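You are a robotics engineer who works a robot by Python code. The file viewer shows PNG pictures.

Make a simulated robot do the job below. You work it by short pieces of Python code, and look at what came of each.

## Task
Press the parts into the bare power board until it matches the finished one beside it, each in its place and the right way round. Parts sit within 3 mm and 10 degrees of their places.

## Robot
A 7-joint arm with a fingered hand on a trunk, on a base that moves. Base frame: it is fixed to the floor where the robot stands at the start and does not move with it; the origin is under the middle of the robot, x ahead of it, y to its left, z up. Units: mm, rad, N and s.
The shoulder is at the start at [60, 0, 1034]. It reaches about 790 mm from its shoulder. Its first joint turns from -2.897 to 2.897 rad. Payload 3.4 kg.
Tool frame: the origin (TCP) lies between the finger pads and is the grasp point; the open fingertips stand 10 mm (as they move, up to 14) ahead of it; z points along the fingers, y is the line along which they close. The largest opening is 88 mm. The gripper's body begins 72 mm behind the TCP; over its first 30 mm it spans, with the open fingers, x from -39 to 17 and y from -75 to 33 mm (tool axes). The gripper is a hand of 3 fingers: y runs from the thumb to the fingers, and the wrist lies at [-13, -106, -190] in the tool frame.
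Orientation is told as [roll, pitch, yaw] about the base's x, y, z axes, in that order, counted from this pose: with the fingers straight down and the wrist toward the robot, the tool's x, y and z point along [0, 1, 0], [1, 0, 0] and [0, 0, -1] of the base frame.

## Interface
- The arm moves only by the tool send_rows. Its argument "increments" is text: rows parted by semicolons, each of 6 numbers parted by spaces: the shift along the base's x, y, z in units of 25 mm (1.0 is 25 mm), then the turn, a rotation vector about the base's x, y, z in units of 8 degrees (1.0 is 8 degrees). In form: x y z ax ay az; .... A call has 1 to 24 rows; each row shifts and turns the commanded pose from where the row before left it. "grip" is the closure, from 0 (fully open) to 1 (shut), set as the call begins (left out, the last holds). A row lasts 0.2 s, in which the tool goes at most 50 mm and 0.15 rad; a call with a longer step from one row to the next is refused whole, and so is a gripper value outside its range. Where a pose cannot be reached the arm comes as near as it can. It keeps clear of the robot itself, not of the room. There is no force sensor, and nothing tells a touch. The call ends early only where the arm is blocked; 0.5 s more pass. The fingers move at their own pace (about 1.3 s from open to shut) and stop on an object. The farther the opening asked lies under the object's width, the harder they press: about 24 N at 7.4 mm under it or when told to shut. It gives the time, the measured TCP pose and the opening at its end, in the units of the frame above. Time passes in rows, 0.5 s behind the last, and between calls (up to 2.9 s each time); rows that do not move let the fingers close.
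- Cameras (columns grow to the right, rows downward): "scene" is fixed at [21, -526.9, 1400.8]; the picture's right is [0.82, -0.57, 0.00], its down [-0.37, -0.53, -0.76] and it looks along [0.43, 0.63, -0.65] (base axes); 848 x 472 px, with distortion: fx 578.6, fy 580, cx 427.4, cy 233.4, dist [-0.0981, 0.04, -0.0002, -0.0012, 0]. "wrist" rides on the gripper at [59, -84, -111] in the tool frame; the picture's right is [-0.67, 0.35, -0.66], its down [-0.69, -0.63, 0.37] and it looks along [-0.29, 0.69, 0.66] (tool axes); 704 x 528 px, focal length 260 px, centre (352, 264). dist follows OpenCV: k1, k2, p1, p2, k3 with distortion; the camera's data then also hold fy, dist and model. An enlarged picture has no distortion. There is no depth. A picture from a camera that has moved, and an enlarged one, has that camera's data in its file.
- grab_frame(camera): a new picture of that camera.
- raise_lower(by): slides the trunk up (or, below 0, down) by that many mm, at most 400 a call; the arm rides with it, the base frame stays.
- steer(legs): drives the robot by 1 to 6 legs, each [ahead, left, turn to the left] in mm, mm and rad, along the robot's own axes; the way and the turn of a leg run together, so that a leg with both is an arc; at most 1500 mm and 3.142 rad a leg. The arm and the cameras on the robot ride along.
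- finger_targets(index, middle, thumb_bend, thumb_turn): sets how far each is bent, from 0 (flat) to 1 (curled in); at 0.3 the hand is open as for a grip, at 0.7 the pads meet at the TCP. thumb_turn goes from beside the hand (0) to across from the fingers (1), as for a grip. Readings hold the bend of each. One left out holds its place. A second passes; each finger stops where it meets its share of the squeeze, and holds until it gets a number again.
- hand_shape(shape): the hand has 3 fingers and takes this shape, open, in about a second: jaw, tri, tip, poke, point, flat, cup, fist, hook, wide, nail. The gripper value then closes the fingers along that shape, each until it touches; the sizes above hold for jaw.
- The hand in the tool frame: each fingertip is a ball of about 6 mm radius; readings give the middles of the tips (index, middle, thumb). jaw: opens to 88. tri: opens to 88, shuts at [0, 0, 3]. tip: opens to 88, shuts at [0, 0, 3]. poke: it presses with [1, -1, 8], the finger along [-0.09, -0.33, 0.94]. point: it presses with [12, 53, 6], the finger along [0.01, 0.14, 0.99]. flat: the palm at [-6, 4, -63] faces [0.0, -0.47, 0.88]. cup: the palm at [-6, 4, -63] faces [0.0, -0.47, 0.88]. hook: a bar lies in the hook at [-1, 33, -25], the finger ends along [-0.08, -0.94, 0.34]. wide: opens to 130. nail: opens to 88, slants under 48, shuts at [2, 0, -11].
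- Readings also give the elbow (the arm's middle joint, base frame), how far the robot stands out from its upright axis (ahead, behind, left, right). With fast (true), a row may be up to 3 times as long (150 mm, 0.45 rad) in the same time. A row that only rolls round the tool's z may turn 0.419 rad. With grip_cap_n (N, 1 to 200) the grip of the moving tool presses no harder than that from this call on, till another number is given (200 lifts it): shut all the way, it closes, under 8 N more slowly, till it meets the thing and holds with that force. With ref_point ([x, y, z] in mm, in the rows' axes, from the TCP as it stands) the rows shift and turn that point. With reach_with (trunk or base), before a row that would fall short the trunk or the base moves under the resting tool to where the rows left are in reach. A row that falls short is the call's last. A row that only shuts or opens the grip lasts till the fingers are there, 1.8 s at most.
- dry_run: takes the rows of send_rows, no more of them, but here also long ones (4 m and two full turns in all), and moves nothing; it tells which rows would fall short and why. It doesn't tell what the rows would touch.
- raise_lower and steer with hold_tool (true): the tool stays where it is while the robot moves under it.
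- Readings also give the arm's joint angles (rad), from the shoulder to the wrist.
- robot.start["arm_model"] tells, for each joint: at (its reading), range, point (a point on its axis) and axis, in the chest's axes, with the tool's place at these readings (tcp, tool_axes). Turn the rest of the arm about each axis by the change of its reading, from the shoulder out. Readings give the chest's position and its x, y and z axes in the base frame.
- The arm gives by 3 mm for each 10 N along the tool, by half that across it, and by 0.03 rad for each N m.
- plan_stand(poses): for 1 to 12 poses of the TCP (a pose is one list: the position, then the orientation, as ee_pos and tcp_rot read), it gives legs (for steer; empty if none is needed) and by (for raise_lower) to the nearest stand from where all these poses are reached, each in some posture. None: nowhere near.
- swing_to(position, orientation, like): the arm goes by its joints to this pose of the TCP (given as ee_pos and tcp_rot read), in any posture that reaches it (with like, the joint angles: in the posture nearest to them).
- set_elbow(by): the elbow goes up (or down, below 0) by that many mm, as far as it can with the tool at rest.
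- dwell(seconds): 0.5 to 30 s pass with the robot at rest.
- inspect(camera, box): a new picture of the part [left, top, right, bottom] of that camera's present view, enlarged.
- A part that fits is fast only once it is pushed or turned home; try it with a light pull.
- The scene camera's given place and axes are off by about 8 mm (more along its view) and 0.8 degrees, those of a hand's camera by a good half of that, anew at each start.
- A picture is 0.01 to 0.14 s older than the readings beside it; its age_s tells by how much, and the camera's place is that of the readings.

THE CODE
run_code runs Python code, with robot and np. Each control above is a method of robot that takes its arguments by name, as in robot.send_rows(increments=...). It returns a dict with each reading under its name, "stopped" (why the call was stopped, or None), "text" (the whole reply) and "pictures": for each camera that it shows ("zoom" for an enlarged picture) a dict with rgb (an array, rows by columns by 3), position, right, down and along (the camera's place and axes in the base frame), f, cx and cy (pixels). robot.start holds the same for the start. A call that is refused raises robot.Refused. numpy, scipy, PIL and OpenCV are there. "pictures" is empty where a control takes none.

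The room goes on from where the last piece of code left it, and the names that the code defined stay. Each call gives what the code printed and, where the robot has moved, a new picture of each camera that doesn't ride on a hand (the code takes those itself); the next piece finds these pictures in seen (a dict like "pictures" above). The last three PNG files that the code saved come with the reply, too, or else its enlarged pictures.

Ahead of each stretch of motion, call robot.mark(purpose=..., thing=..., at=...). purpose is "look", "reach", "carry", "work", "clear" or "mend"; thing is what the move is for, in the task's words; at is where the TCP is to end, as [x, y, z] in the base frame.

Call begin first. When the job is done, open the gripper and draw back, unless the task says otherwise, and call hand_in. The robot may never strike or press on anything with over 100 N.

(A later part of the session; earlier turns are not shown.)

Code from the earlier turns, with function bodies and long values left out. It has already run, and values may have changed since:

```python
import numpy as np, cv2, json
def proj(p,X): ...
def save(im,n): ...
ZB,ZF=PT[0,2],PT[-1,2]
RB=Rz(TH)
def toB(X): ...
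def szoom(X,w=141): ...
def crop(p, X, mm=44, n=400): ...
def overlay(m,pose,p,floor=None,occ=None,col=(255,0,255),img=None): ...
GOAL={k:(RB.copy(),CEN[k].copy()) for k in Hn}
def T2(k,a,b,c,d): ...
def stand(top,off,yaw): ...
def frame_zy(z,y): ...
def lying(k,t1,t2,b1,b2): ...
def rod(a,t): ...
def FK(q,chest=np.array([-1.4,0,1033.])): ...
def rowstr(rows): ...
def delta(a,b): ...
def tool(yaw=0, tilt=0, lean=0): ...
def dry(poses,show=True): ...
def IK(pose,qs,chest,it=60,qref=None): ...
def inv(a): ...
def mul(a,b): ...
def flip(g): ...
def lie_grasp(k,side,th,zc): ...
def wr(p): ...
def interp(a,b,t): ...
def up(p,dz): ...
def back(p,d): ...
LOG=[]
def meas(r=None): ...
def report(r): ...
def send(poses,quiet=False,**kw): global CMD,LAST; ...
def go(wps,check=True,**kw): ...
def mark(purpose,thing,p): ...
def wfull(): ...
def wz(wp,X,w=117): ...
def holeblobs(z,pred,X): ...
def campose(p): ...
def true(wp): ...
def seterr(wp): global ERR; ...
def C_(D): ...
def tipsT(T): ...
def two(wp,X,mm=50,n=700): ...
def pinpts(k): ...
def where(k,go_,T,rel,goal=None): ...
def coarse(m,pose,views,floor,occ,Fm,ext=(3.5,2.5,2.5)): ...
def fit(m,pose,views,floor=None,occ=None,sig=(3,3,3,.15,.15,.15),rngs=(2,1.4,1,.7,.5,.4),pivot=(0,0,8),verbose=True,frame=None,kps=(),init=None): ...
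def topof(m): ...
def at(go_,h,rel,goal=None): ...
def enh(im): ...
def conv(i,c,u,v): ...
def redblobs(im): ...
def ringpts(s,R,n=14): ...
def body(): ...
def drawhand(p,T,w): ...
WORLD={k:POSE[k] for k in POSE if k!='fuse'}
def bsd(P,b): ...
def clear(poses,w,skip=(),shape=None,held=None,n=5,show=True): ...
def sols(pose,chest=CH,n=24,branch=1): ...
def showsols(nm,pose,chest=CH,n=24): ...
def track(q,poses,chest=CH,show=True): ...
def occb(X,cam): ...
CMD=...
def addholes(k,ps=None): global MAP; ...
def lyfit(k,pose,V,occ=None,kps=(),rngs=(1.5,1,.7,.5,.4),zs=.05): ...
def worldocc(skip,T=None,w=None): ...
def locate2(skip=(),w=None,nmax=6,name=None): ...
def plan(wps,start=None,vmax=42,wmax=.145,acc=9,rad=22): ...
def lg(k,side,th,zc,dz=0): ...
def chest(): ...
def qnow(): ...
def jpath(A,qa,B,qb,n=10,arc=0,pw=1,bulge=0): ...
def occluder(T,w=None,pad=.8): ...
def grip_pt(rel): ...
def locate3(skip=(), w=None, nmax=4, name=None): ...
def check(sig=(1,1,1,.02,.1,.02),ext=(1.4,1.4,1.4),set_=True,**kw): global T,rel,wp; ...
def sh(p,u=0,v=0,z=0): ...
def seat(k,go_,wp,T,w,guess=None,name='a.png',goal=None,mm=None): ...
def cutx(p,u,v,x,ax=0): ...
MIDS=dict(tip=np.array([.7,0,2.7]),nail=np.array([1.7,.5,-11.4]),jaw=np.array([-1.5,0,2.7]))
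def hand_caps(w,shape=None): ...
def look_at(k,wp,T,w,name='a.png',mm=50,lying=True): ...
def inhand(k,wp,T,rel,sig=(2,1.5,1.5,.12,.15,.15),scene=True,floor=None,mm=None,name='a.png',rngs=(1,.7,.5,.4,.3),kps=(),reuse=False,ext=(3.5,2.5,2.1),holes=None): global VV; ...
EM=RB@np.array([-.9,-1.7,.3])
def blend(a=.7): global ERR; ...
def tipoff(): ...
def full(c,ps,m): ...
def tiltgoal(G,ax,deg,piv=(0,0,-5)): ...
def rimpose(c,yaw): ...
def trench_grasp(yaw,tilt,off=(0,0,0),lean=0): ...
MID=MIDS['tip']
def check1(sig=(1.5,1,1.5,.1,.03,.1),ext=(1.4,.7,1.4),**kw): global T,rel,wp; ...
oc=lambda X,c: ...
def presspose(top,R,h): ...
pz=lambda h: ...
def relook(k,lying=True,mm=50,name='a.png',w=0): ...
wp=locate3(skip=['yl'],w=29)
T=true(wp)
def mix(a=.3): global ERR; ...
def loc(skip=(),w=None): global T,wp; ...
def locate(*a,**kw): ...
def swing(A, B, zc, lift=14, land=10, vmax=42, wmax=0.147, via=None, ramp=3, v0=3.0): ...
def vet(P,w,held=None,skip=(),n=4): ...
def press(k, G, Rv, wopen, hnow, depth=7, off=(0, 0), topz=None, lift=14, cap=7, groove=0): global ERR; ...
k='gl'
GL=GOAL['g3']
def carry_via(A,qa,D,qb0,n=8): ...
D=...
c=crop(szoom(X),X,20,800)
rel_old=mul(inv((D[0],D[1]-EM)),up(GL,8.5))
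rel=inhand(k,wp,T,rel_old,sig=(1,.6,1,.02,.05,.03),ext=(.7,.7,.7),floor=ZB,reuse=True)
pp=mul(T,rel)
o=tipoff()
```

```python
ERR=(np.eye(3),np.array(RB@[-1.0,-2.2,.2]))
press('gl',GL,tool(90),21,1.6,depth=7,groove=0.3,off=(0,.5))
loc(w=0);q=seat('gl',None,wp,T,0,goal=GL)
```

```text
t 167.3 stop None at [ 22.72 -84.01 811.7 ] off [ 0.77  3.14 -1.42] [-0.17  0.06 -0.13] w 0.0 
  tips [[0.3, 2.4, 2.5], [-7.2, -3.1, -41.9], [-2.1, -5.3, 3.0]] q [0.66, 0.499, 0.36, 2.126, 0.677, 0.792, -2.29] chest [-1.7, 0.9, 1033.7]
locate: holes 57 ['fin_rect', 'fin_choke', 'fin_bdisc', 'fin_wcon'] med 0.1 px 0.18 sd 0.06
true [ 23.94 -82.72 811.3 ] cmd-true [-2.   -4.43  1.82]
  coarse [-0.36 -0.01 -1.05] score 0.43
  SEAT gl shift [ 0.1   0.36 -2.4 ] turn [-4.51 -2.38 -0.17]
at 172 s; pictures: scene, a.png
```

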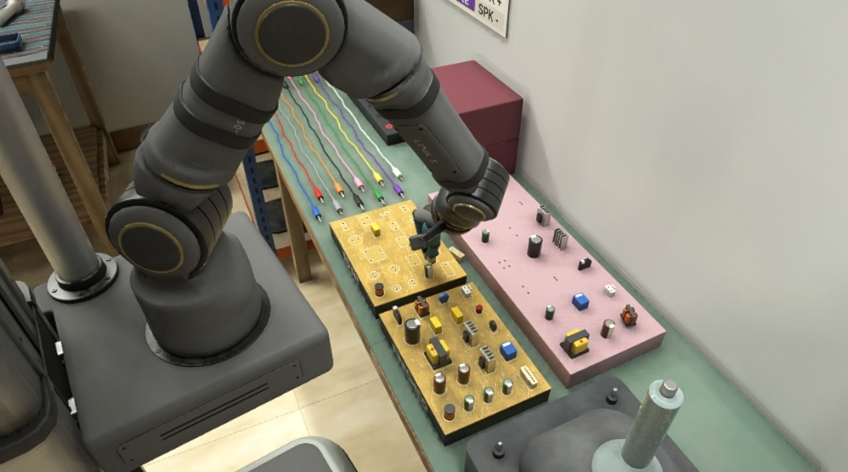

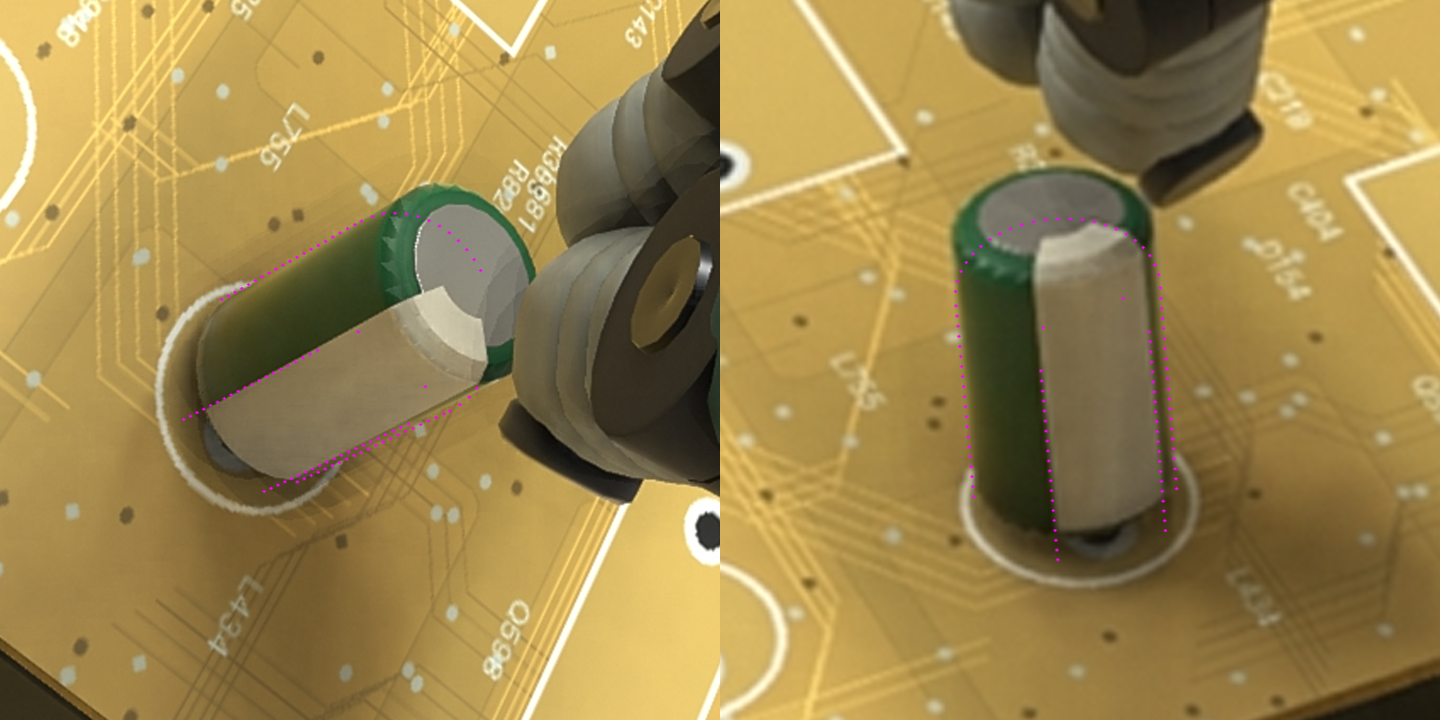

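```python
q=seat('gl',None,wp,T,0,goal=GL,guess=up(tiltgoal(GL,RB[:,0],-5,(0,0,-3)),1.2))
print(toB(q[1]+q[0][:,2]*20),toB(T[1]+T[0]@MID))
for c_,r_ in LOG[-3:]: print(toB(c_[1]),toB(np.array(r_['ee_pos'])),r_['fingertips'])
```

```text
coarse [-0.36  0.34  0.7 ] score 0.58
  SEAT gl shift [0.07 0.73 1.25] turn [-7.82 -1.35 -0.46]
[ 21.85 -81.99 791.58] [ 23.24 -82.73 808.6 ]
[ 24.84 -89.2  781.92] [ 26.35 -87.9  783.9 ] [[1.1, 10.5, 3.8], [-7.4, -1.3, -47.7], [1.1, -8.8, 3.3]]
[ 21.94 -87.15 804.52] [ 23.23 -85.34 804.4 ] [[0.8, 16.9, 3.6], [-7.1, -3.9, -39.9], [0.2, -16.9, 2.8]]
[ 21.94 -87.15 813.12] [ 22.72 -84.01 811.7 ] [[0.3, 2.4, 2.5], [-7.2, -3.1, -41.9], [-2.1, -5.3, 3.0]]
at 174 s; pictures: a.png
```

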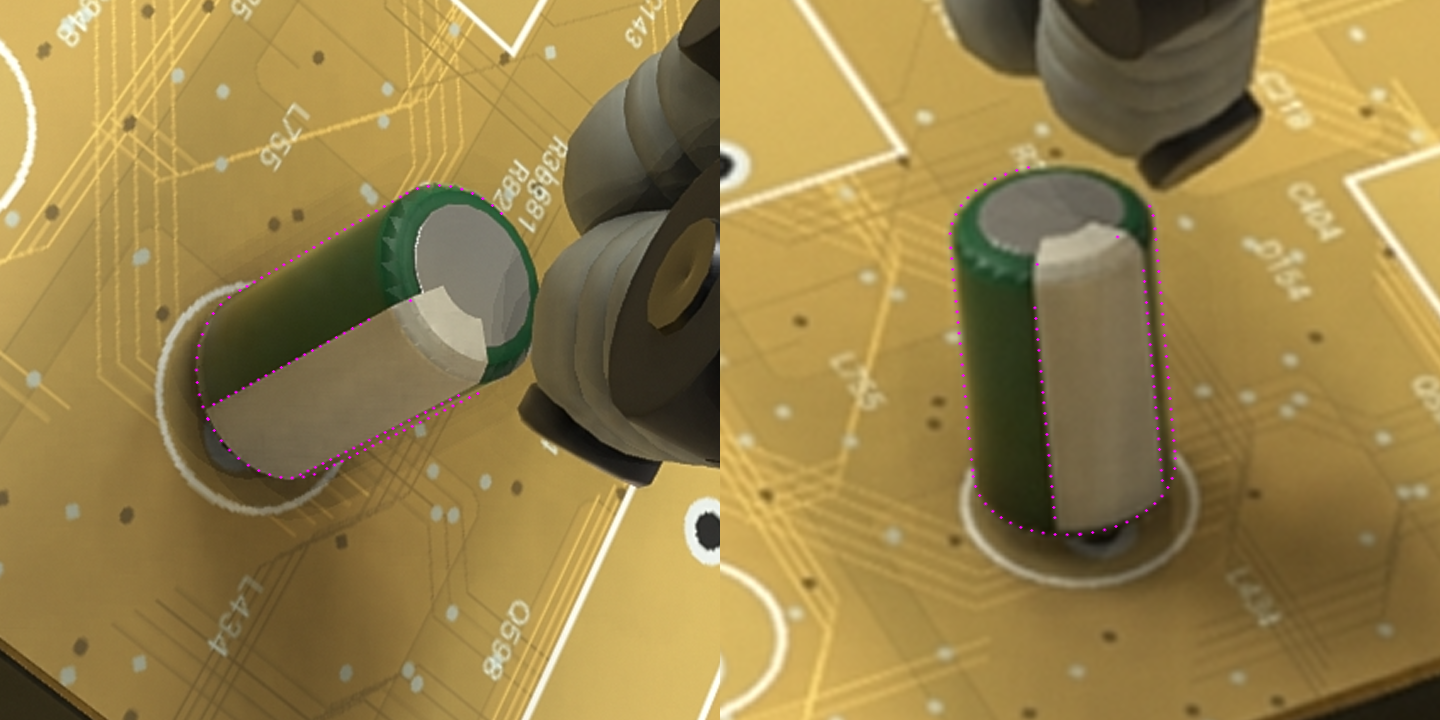

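```python
Rv=tool(90);top=GL[1]+[0,0,20]
ERR=(np.eye(3),RB@np.array([-1.1,-2.7,.2]))
pz=lambda h,dv:C_(sh(presspose(top,Rv,5.7+h),0,dv,0))
mark('work','green capacitor',pz(0,0))
r=send([pz(h,dv) for h,dv in ((11,1.5),(6,2),(2,2),(-1,1.5),(-3.5,.3),(-6,-.8),(-8.5,-1.3),(-10,-1.5),(-10,-1.5))])
loc(w=0);q=seat('gl',None,wp,T,0,goal=GL,guess=up(tiltgoal(GL,RB[:,0],-2,(0,0,-3)),.3))
```

```text
t 176.1 stop None at [ 22.85 -86.21 798.1 ] off [1.01 3.44 8.98] [ 0.11 -0.   -0.07] w 0.0 
  tips [[3.2, -1.2, 2.2], [-6.9, -3.3, -42.7], [-2.9, -6.7, 4.2]] q [0.667, 0.555, 0.356, 2.11, 0.677, 0.764, -2.32] chest [0.0, 0.3, 1033.6]
locate: holes 48 ['fin_rect', 'fin_choke', 'fin_bdisc', 'fin_wcon'] med 0.1 px 0.07 sd 0.06
true [ 25.28 -84.84 797.2 ] cmd-true [-3.44 -4.8  -8.08]
  coarse [-0.36 -0.01 -1.4 ] score 0.66
  SEAT gl shift [-0.29  0.03  0.03] turn [-0.89 -2.56 -0.55]
at 176 s; pictures: scene, a.png
```

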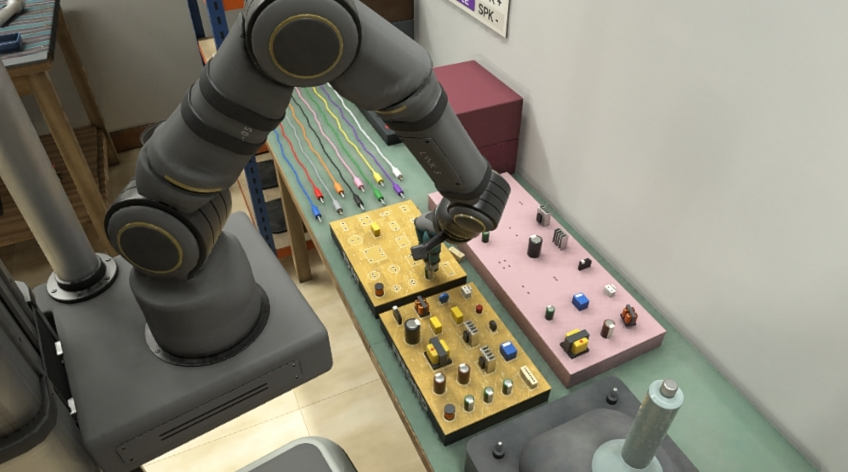

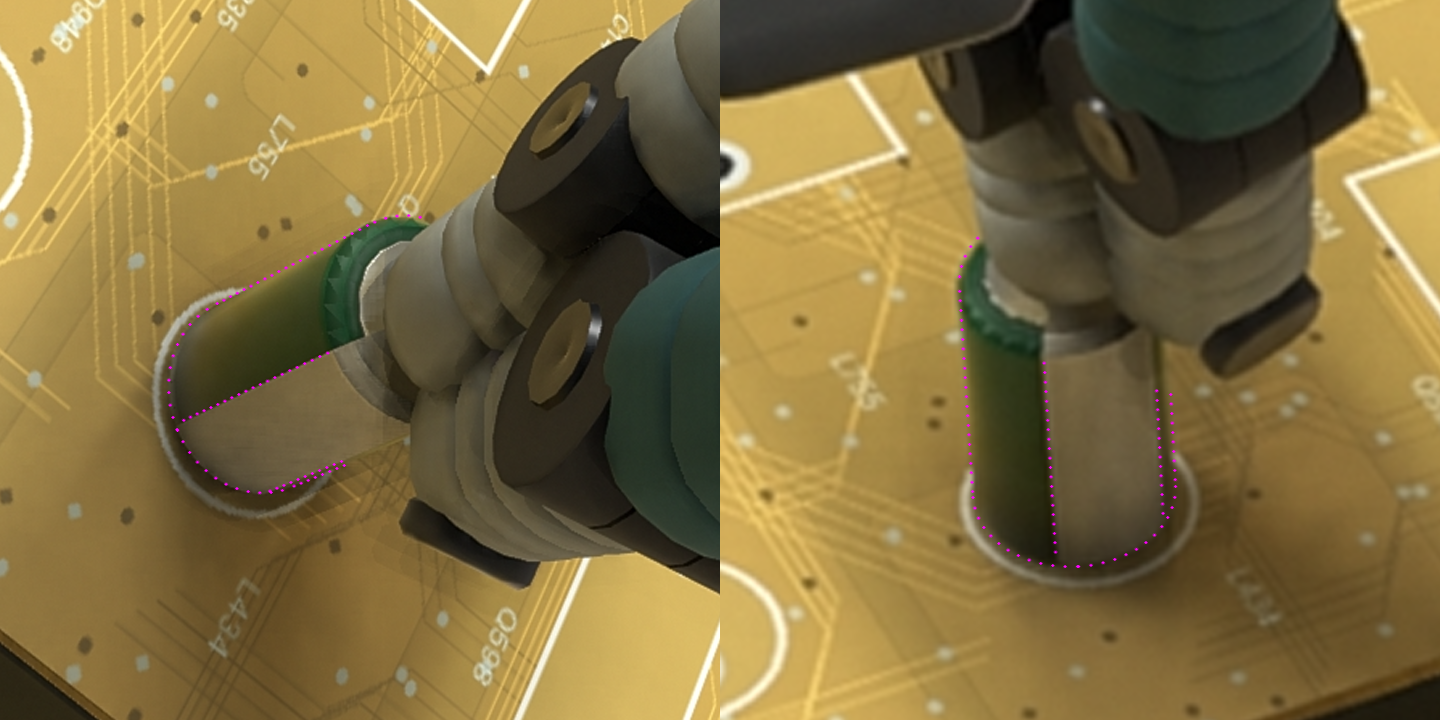

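```python
A=CMD
r=send([sh(A,1.2,0,0),sh(A,2.2,-.2,0),sh(A,2.2,-.2,0),sh(A,2.2,.3,4),sh(A,2,1,11),sh(A,2,1.5,20),sh(A,2,1.5,27)],grip=1-4/88)
loc(w=4);q=seat('gl',None,wp,T,4,goal=GL)
```

```text
t 178.1 stop None at [ 24.62 -84.52 817.6 ] off [0.78 3.63 1.48] [-0.17  0.   -0.07] w 4.1 
  tips [[1.1, 7.9, 2.8], [-6.7, -2.7, -40.3], [0.3, -8.4, 2.4]] q [0.667, 0.492, 0.361, 2.122, 0.67, 0.803, -2.283] chest [-0.7, -0.0, 1033.5]
locate: holes 64 ['fin_y1', 'fin_rect', 'fin_choke', 'fin_bdisc'] med 0.11 px 0.12 sd 0.04
true [ 24.84 -84.62 814.74] cmd-true [-1.   -3.53  1.38]
  coarse [-0.36 -0.01 -1.05] score 0.49
  SEAT gl shift [ 0.11  0.25 -2.89] turn [-3.74 -2.    0.56]
at 178 s; pictures: scene, a.png
```

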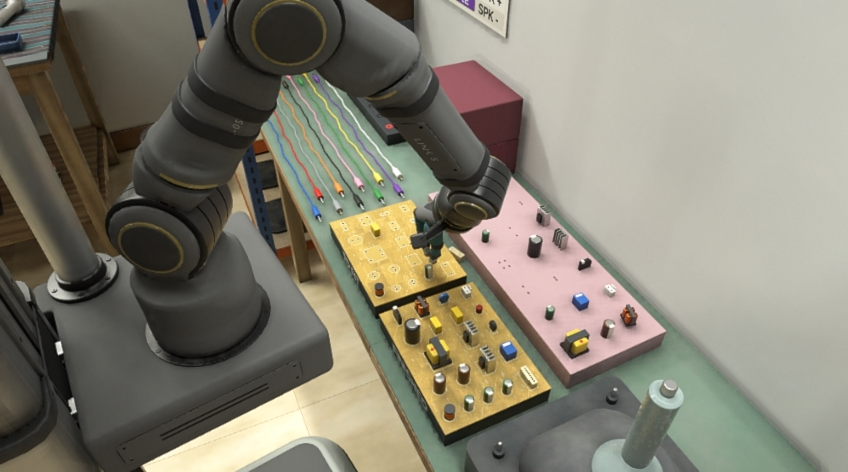

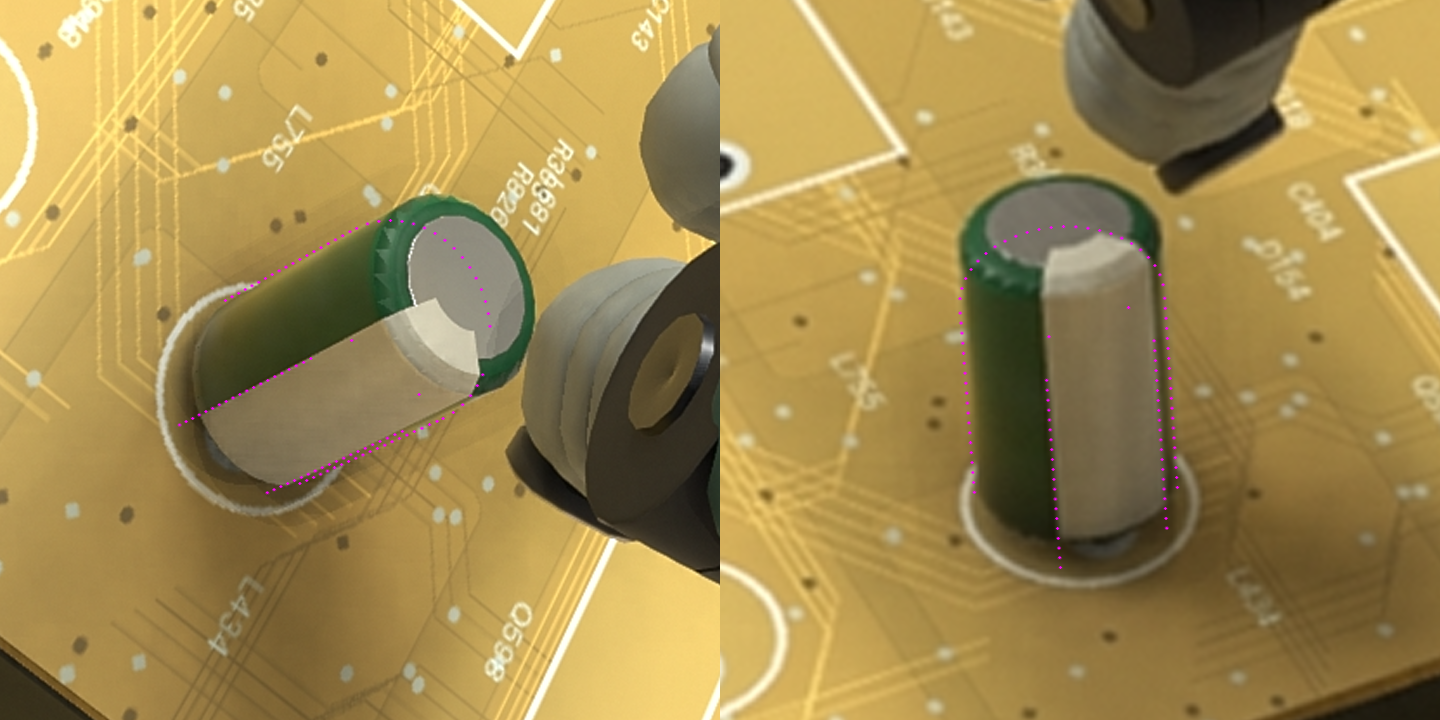

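```python
q=seat('gl',None,wp,T,4,goal=GL,guess=up(tiltgoal(GL,RB[:,0],-6,(0,0,-3)),1.0),name='b.png')
LAST=robot.hand_shape(shape='jaw');SHAPE='jaw';MID=MIDS['jaw'];print(LAST['fingertips'])
ERR=(np.eye(3),RB@np.array([-1.1,-2.7,.2]))
def stand(G,R,zp,off=(0,0)): return R,G[1]+[0,0,zp]-R@(MID+np.array([off[0],off[1],0]))
g=sh(stand(GL,Rv,15,(0,.7)),0,1.5,0);clear(g,24,skip=['gl'])
mark('mend','green capacitor',g)
A=CMD;B=C_(g)
r=send([interp(A,B,t) for t in (0,0,.05,.2,.45,.7,.9,1)],grip=1-24/88,grip_cap_n=14)
loc(w=24);print((T[1]-g[1])@RB)
X=GL[1]+[0,0,14];V=two(wp,X,56,720);save(np.hstack([c['rgb'] for c in V]),'a.png')
```

```text
coarse [-0.01  0.34  0.  ] score 0.72
  SEAT gl shift [0.16 0.6  0.66] turn [-6.75 -0.81 -0.2 ]
[[3.3, 46.9, 2.2], [-9.6, 45.3, 4.6], [0.1, -49.3, 1.2]]
  clear [('board', (8.4, 'f', 0)), ('fin', (20.6, 'f', 0)), ('fin_bdisc', (26.1, 'f', 0)), ('fin_choke', (35.6, 'f', 0)), ('fin_wcon', (37.4, 'f', 0))]
t 182.6 stop None at [ 20.59 -85.95 788.3 ] off [ 0.95  1.39 -0.12] [-0.17  0.   -0.07] w 23.6 
  tips [[5.2, 18.5, 3.0], [-9.2, 17.4, 2.7], [0.1, -19.1, 3.1]] q [0.67, 0.576, 0.361, 2.122, 0.681, 0.733, -2.337] chest [-0.7, -0.0, 1033.6]
locate: holes 50 ['fin_rect', 'fin_choke', 'fin_bdisc', 'fin_wcon'] med 0.08 px 0.06 sd 0.06
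true [ 21.6  -84.13 788.07] cmd-true [-1.96 -3.22  0.35]
[ 0.86  0.52 -0.15]
at 183 s; pictures: scene, b.png, a.png
```

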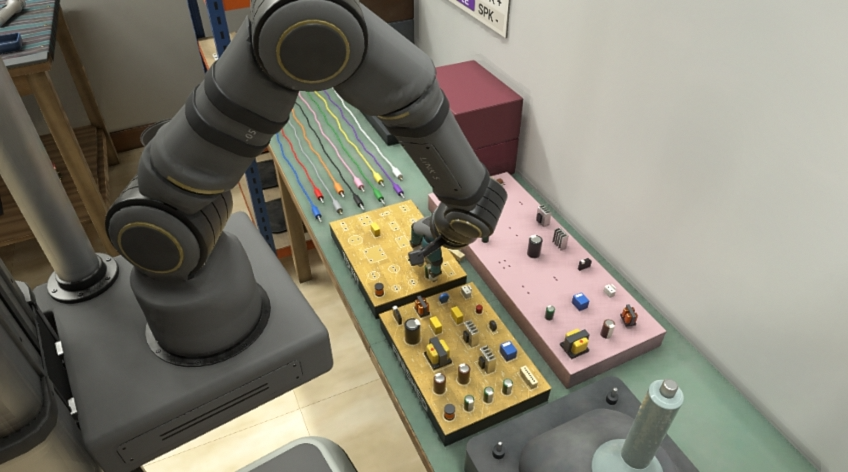

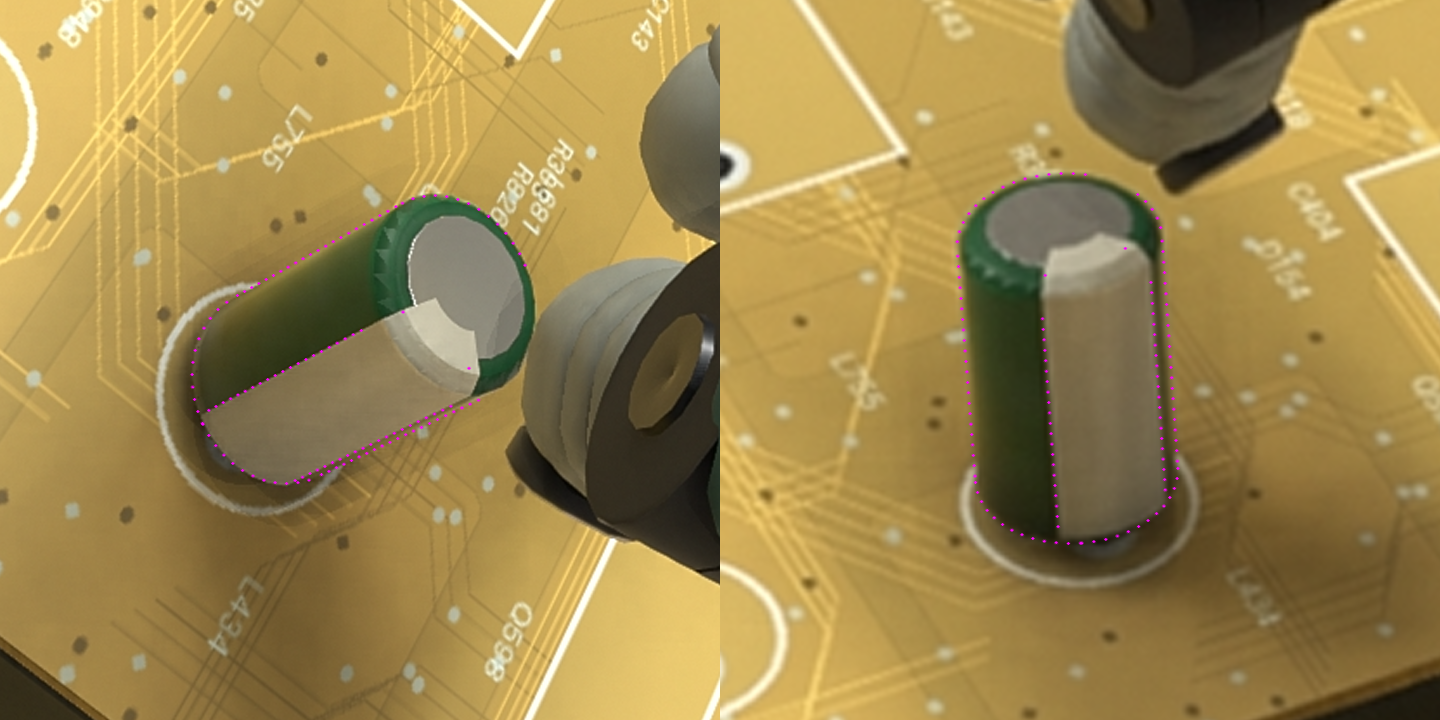

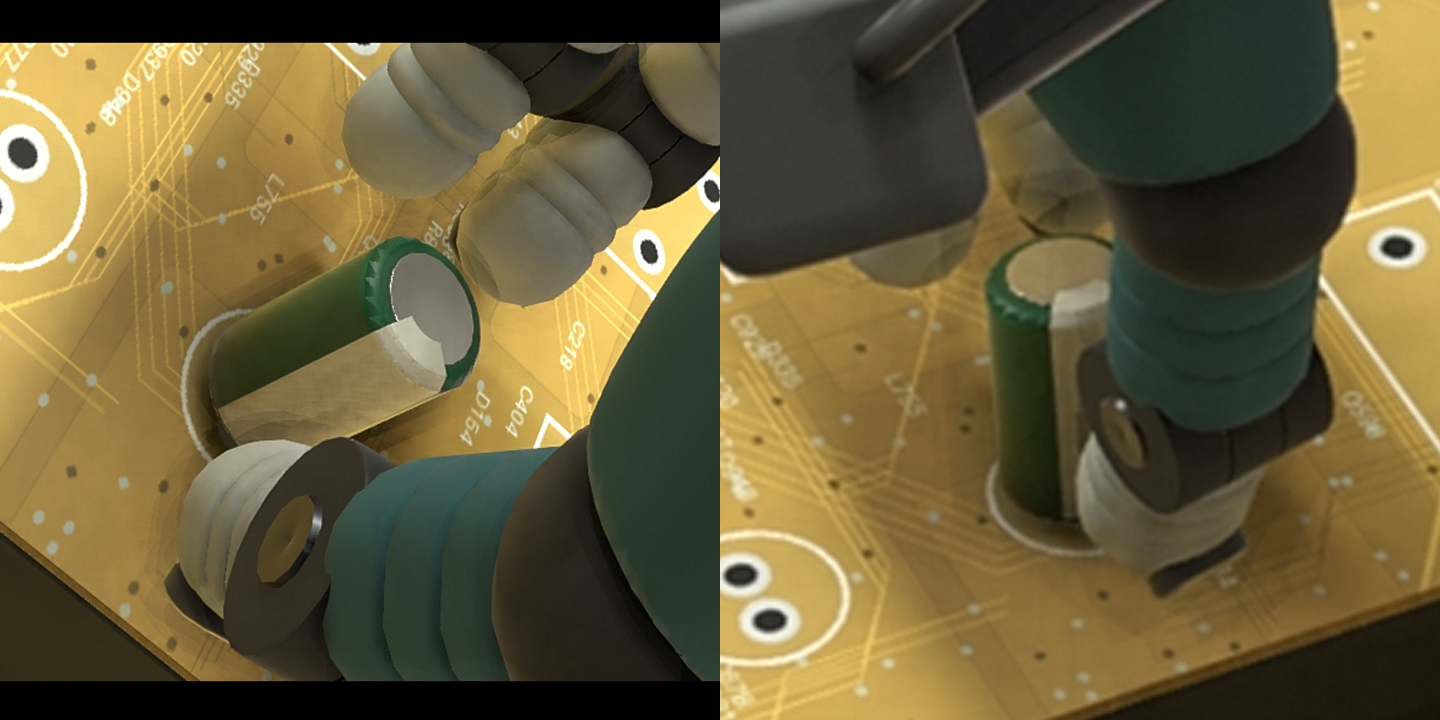

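```python
A=sh(CMD,-.6,0,0)
r=send([A]*3+[sh(A,0,-1,-1.5),sh(A,0,-2,-3.5),sh(A,0,-2.4,-5.5),sh(A,0,-2.4,-6.5),sh(A,0,-2.4,-6.5)],grip=1,grip_cap_n=14)
loc(w=10);q=seat('gl',None,wp,T,10,goal=GL,guess=up(tiltgoal(GL,RB[:,0],-1,(0,0,-3)),0));grip_pt(mul(inv(T),q))
```

```text
t 185.1 stop None at [ 19.5  -87.44 786.  ] off [0.46 2.31 4.08] [-0.06 -0.06 -0.07] w 5.1 
  tips [[5.7, 8.2, 2.5], [-9.2, 7.4, 3.0], [1.1, -8.4, 2.2]] q [0.675, 0.588, 0.36, 2.119, 0.681, 0.728, -2.347] chest [-0.7, 1.1, 1033.1]
locate: holes 50 ['fin_rect', 'fin_choke', 'fin_bdisc', 'fin_wcon'] med 0.08 px 0.06 sd 0.06
true [ 20.83 -86.03 784.94] cmd-true [-1.79 -3.71 -3.02]
  coarse [ 0.34 -0.01 -0.35] score 0.59
  SEAT gl shift [ 0.07  0.13 -0.06] turn [-1.49 -0.52  0.  ]
  pinch point in the part [ 0.13 -1.04 11.77]
at 185 s; pictures: scene, a.png
```

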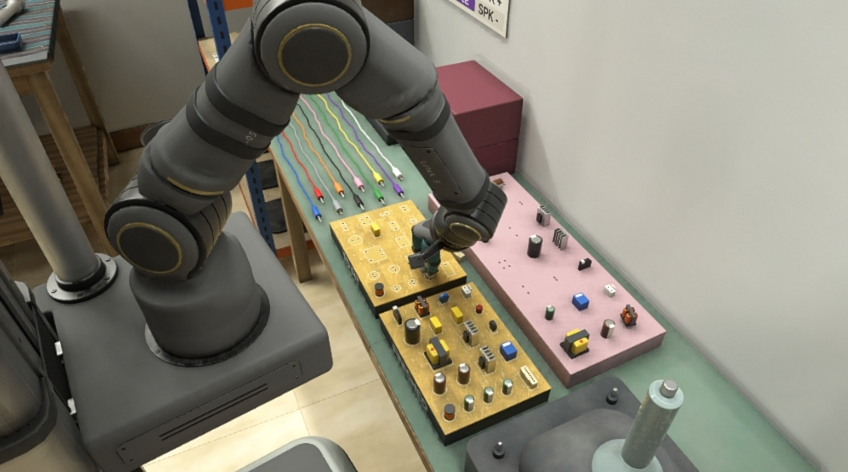

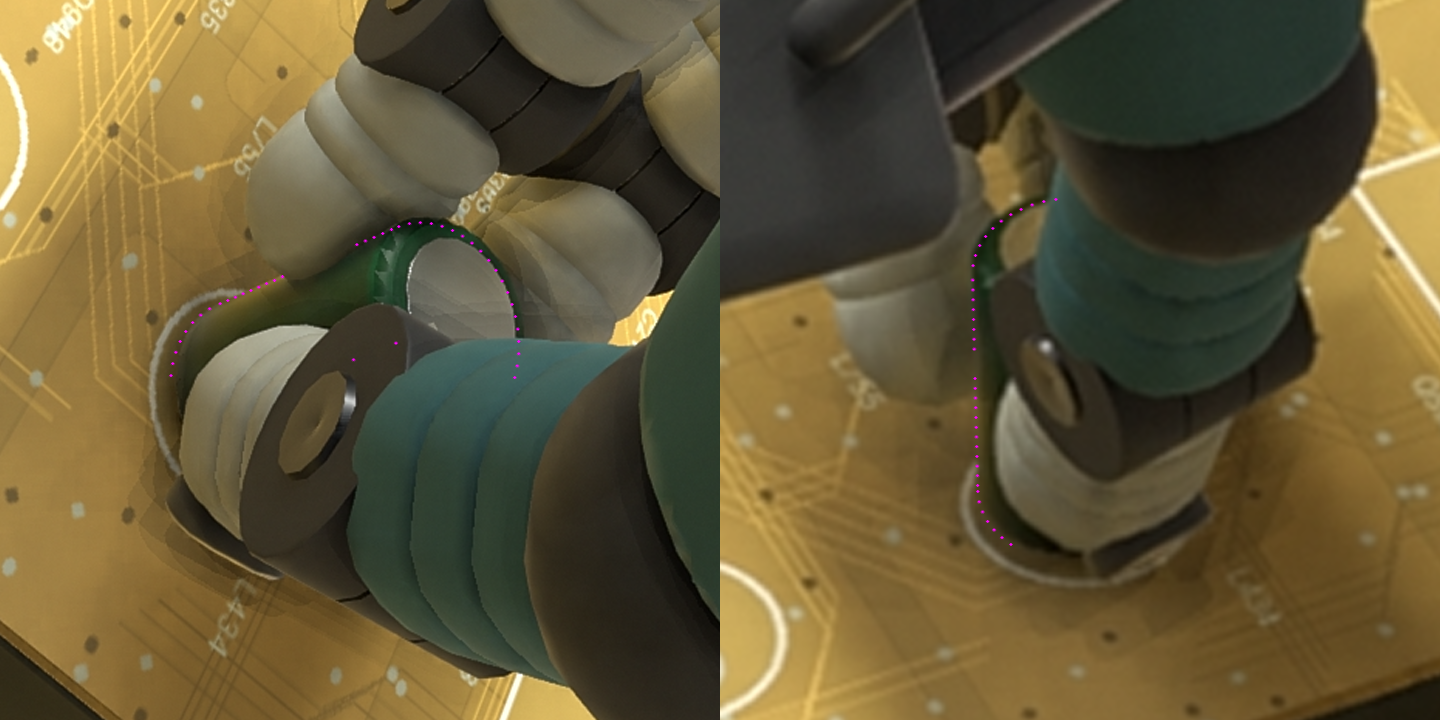

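```python
A=CMD
r=send([sh(A,0,-.5,-1.5),sh(A,0,-1,-3),sh(A,0,-1.2,-4.5),sh(A,0,-1.2,-4.5)],grip_cap_n=22)
loc(w=10);q=seat('gl',None,wp,T,10,goal=GL,guess=GL,name='b.png');grip_pt(mul(inv(T),q))
```

```text
t 186.2 stop None at [ 19.74 -90.94 780.8 ] off [0.7  0.01 3.38] [-0.06 -0.29 -0.13] w 4.7 
  tips [[7.0, 0.3, -0.4], [-8.9, 11.6, 4.1], [0.3, -5.3, 0.7]] q [0.682, 0.6, 0.358, 2.117, 0.679, 0.723, -2.361] chest [-0.9, 0.8, 1033.0]
locate: holes 49 ['fin_rect', 'fin_choke', 'fin_bdisc', 'fin_wcon'] med 0.07 px 0.07 sd 0.06
true [ 20.42 -89.07 781.55] cmd-true [-1.38 -1.87 -4.13]
  coarse [-0.01 -0.01  0.35] score 0.34
  SEAT gl shift [-0.04 -0.01  0.51] turn [ 0.03 -1.29  0.08]
  pinch point in the part [-0.1  -3.62  7.83]
at 186 s; pictures: scene, b.png
```

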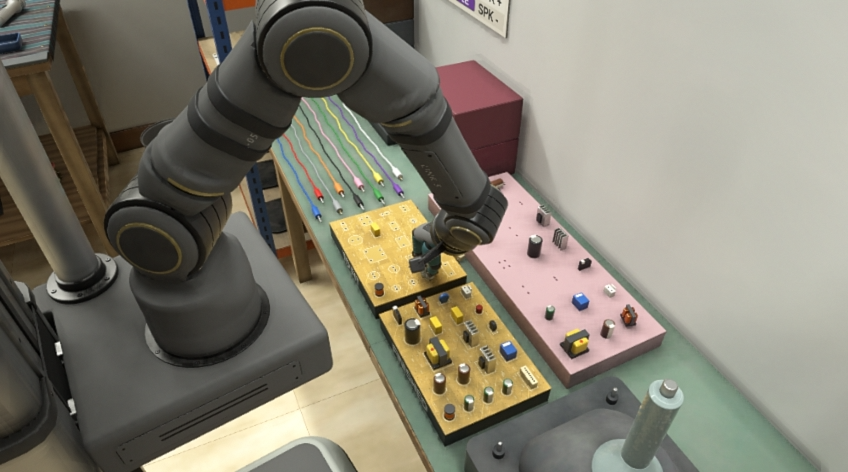

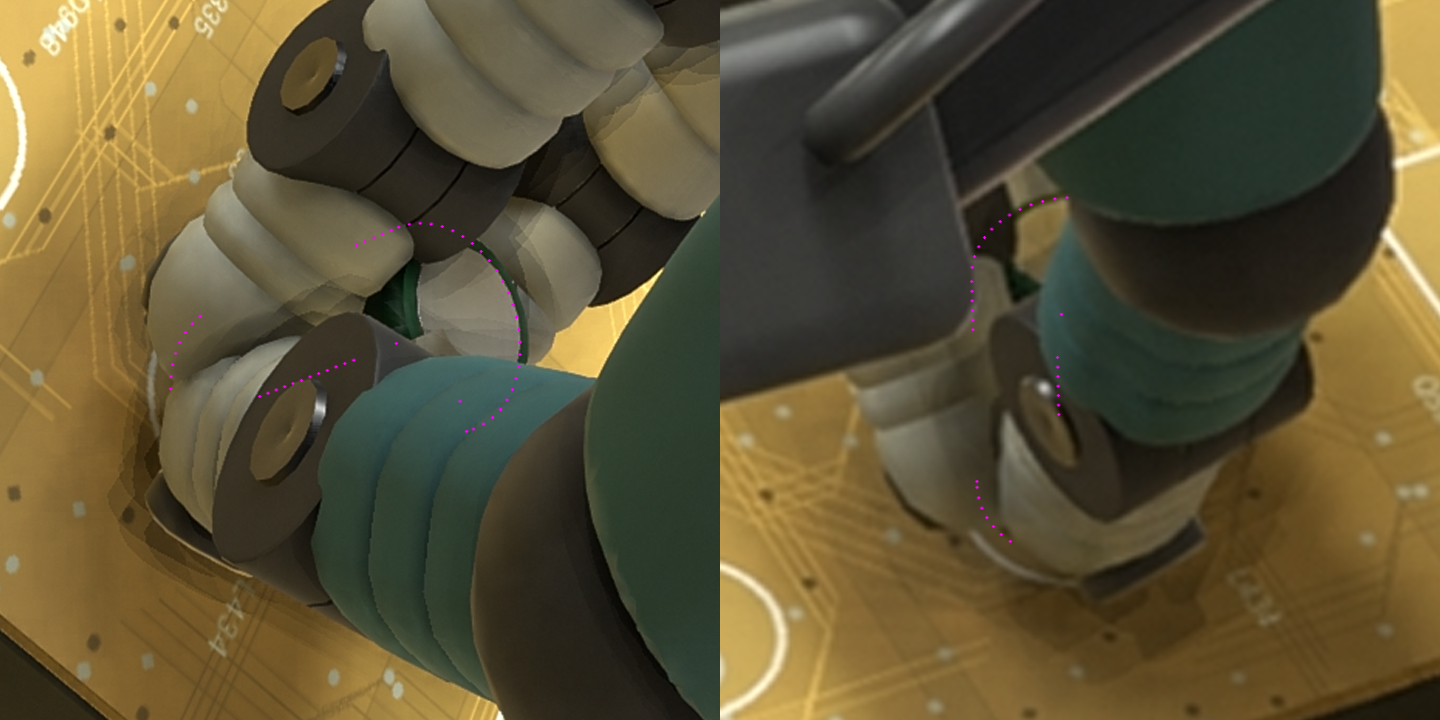

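```python
A=CMD;mark('clear','green capacitor',up(A,36))
r=send([sh(A,0,1,2),sh(A,0,2,4),sh(A,0,3,6),sh(A,0,3,12),sh(A,0,3,21),sh(A,0,3,30),sh(A,0,3,35)],grip=1-26/88)
loc(w=26);q=seat('gl',None,wp,T,26,goal=GL,guess=GL)
```

```text
t 188.0 stop None at [ 19.89 -86.67 809.4 ] off [ 0.85  1.28 -3.02] [-0.17 -0.06 -0.07] w 27.7 
  tips [[6.2, 18.0, 3.3], [-9.3, 19.4, 4.1], [-0.1, -20.2, 2.1]] q [0.679, 0.499, 0.37, 2.136, 0.672, 0.785, -2.299] chest [0.6, -0.3, 1033.3]
locate: holes 52 ['fin_rect', 'fin_choke', 'fin_bdisc', 'fin_wcon'] med 0.09 px 0.06 sd 0.08
true [ 20.71 -84.96 809.37] cmd-true [-1.67 -2.99  3.05]
  coarse [-0.36  0.34  1.4 ] score 0.64
  SEAT gl shift [0.08 0.53 0.8 ] turn [-2.64 -0.64 -1.14]
at 188 s; pictures: scene, a.png
```

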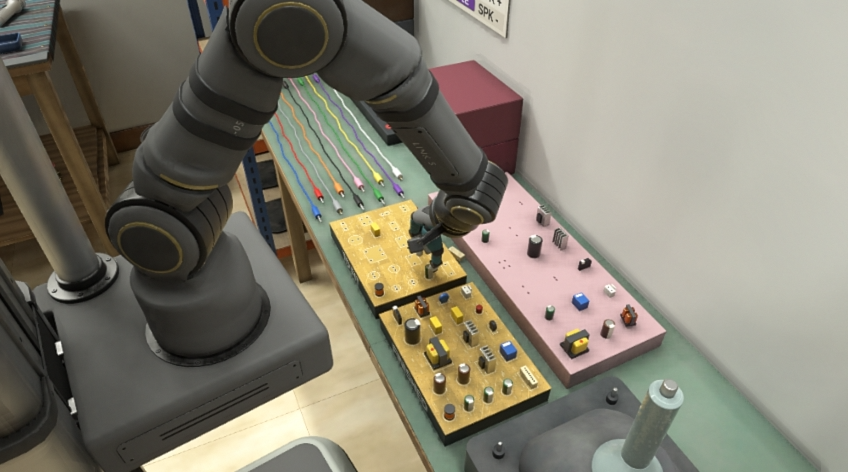

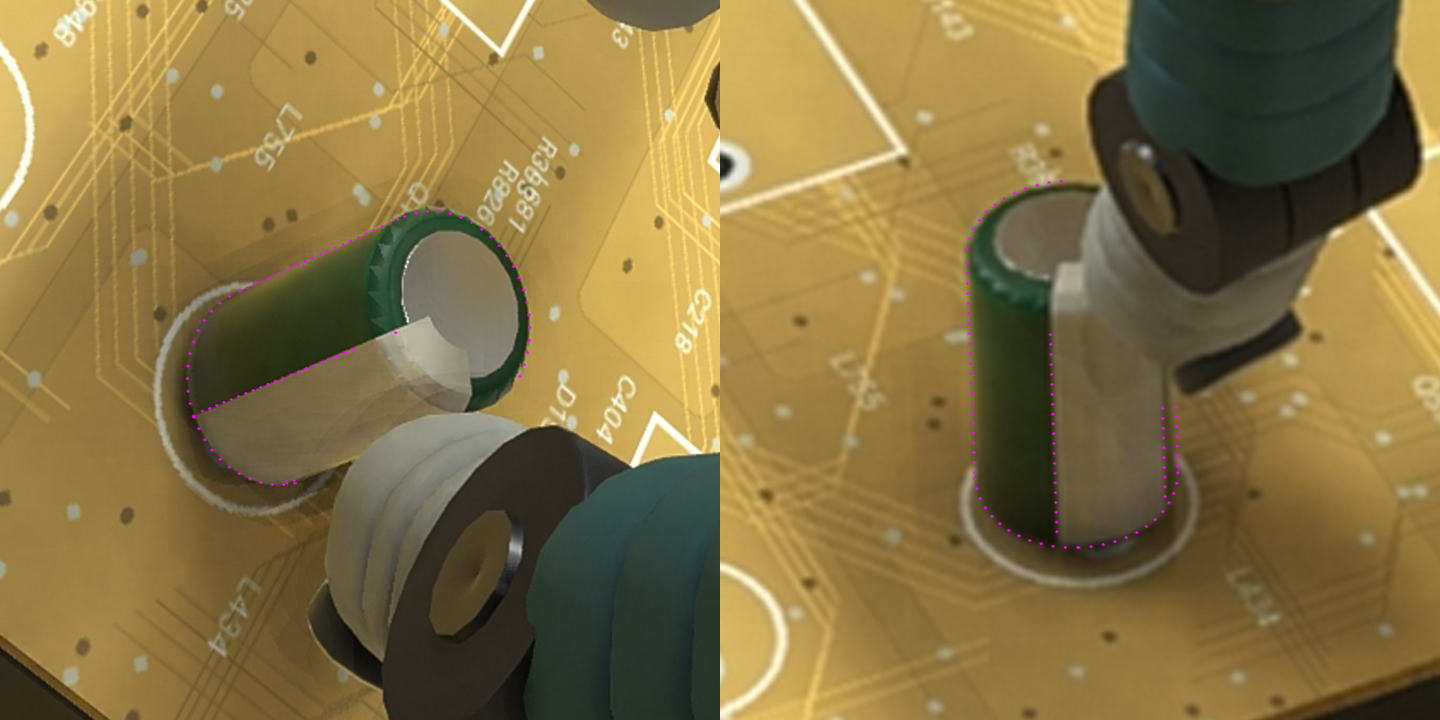

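```python
Xf=WORLD['fin_g3'][1]+[0,0,10];X=GL[1]+[0,0,10]
save(np.hstack([crop(szoom(Xf),Xf,44,600)['rgb'],crop(szoom(X),X,44,600)['rgb']]),'b.png')
ERR=(np.eye(3),RB@np.array([-1.7,-3.1,.3]))
pz=lambda h,dv=0:C_(sh(stand(GL,Rv,20+5.1+h,(0,.7)),0,dv,0))
mark('work','green capacitor',pz(0))
r=send([pz(h,dv) for h,dv in ((10,.5),(8,.8),(5,.8),(2,.8),(-1,.5),(-4,0),(-7,0),(-9,0),(-9,0))],grip=1,grip_cap_n=10)
loc(w=0);q=seat('gl',None,wp,T,0,goal=GL,guess=GL);grip_pt(mul(inv(T),q))
```

```text
t 190.3 stop None at [ 18.73 -87.66 795.8 ] off [-0.31  1.59  6.18] [-0.23 -0.23 -0.01] w 0.0 
  tips [[4.2, 2.9, 2.9], [-8.6, -0.9, 1.1], [-0.2, -4.6, 2.8]] q [0.681, 0.55, 0.368, 2.129, 0.674, 0.749, -2.328] chest [-2.2, -1.1, 1033.5]
locate: holes 52 ['fin_rect', 'fin_choke', 'fin_bdisc', 'fin_wcon'] med 0.08 px 0.07 sd 0.06
true [ 20.44 -86.65 796.18] cmd-true [-1.4  -2.59 -6.56]
  coarse [ 0.34 -0.01 -1.4 ] score 0.65
  SEAT gl shift [ 0.09 -0.21 -0.11] turn [ 1.95  1.52 -0.53]
  pinch point in the part [-0.98 -0.24 23.08]
at 190 s; pictures: scene, b.png, a.png
```

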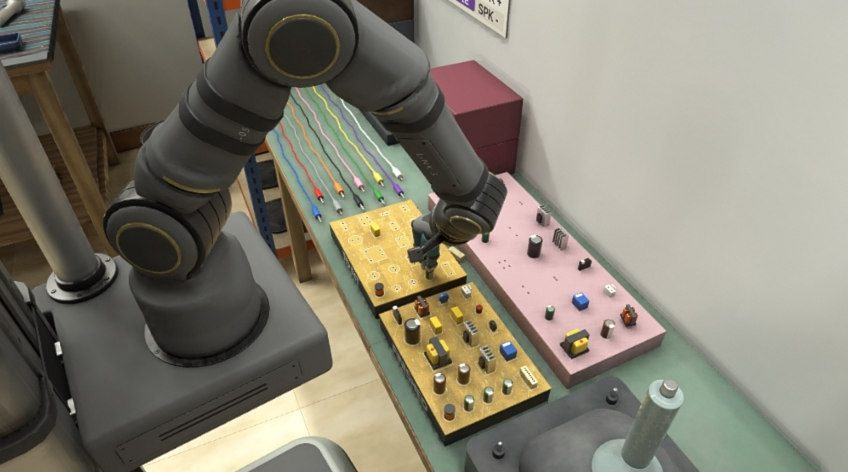

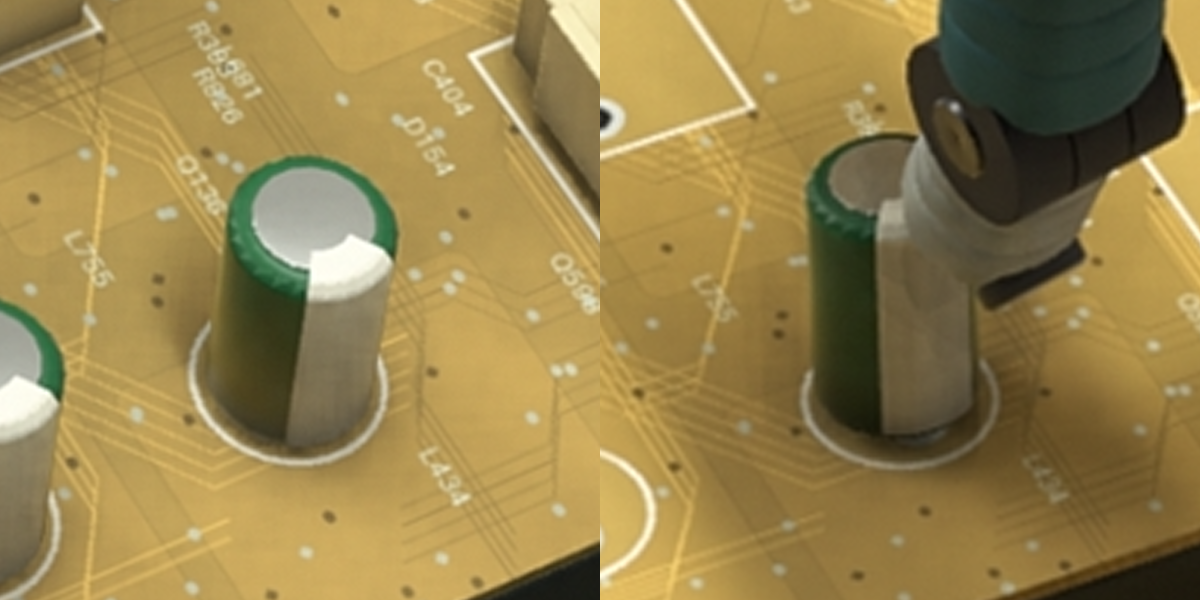

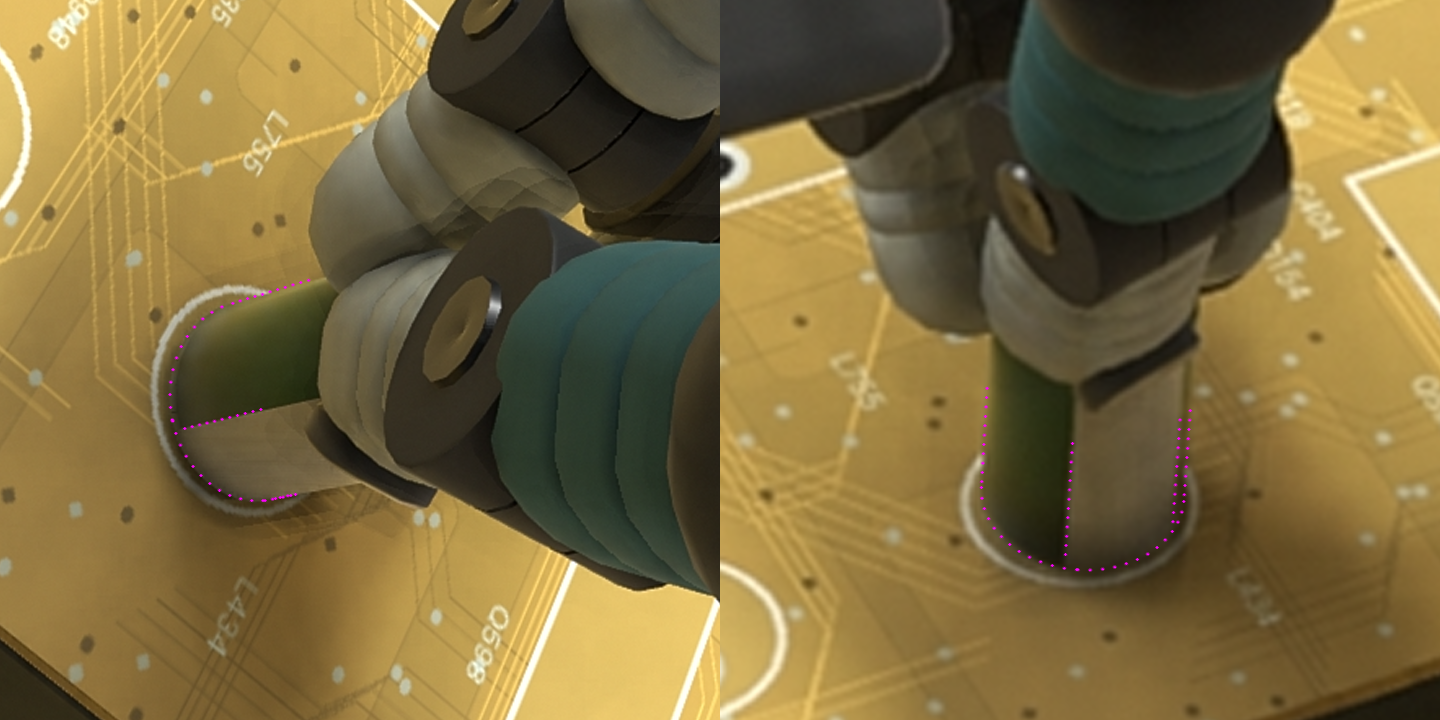

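```python
A=CMD
r=send([sh(A,-.4,.5,-1.2),sh(A,-.6,.7,-2),sh(A,-.6,.7,-2)]+[sh(A,-.6,.5,z) for z in (1,5,9,14,20,25)])
loc(w=0);q=seat('gl',None,wp,T,0,goal=GL,guess=GL)
qf=seat('fin_g3',None,wp,T,0,goal=(GOAL['g3'][0],GOAL['g3'][1]+RB@np.array([0,-232.,0])),name='b.png')
```

```text
t 192.5 stop None at [ 19.79 -85.37 815.5 ] off [1.35 3.38 0.88] [-0.29  0.   -0.07] w 0.0 
  tips [[4.2, 2.9, 2.9], [-10.2, 0.5, 2.5], [-0.3, -2.5, 2.8]] q [0.682, 0.482, 0.375, 2.142, 0.67, 0.796, -2.286] chest [-0.3, 1.3, 1034.6]
locate: holes 61 ['fin_y1', 'fin_rect', 'fin_choke', 'fin_bdisc'] med 0.1 px 0.07 sd 0.06
true [ 20.48 -84.42 814.69] cmd-true [-2.04 -4.33 -0.07]
  coarse [-0.01 -0.01 -1.05] score 0.75
  SEAT gl shift [ 0.09  0.08 -0.57] turn [ 0.77  0.02 -0.35]
  coarse [-0.01 -0.01 -0.7 ] score 0.71
  SEAT fin_g3 shift [ 0.   -0.05 -0.4 ] turn [ 0.13 -0.26 -0.28]
at 193 s; pictures: scene, a.png, b.png
```

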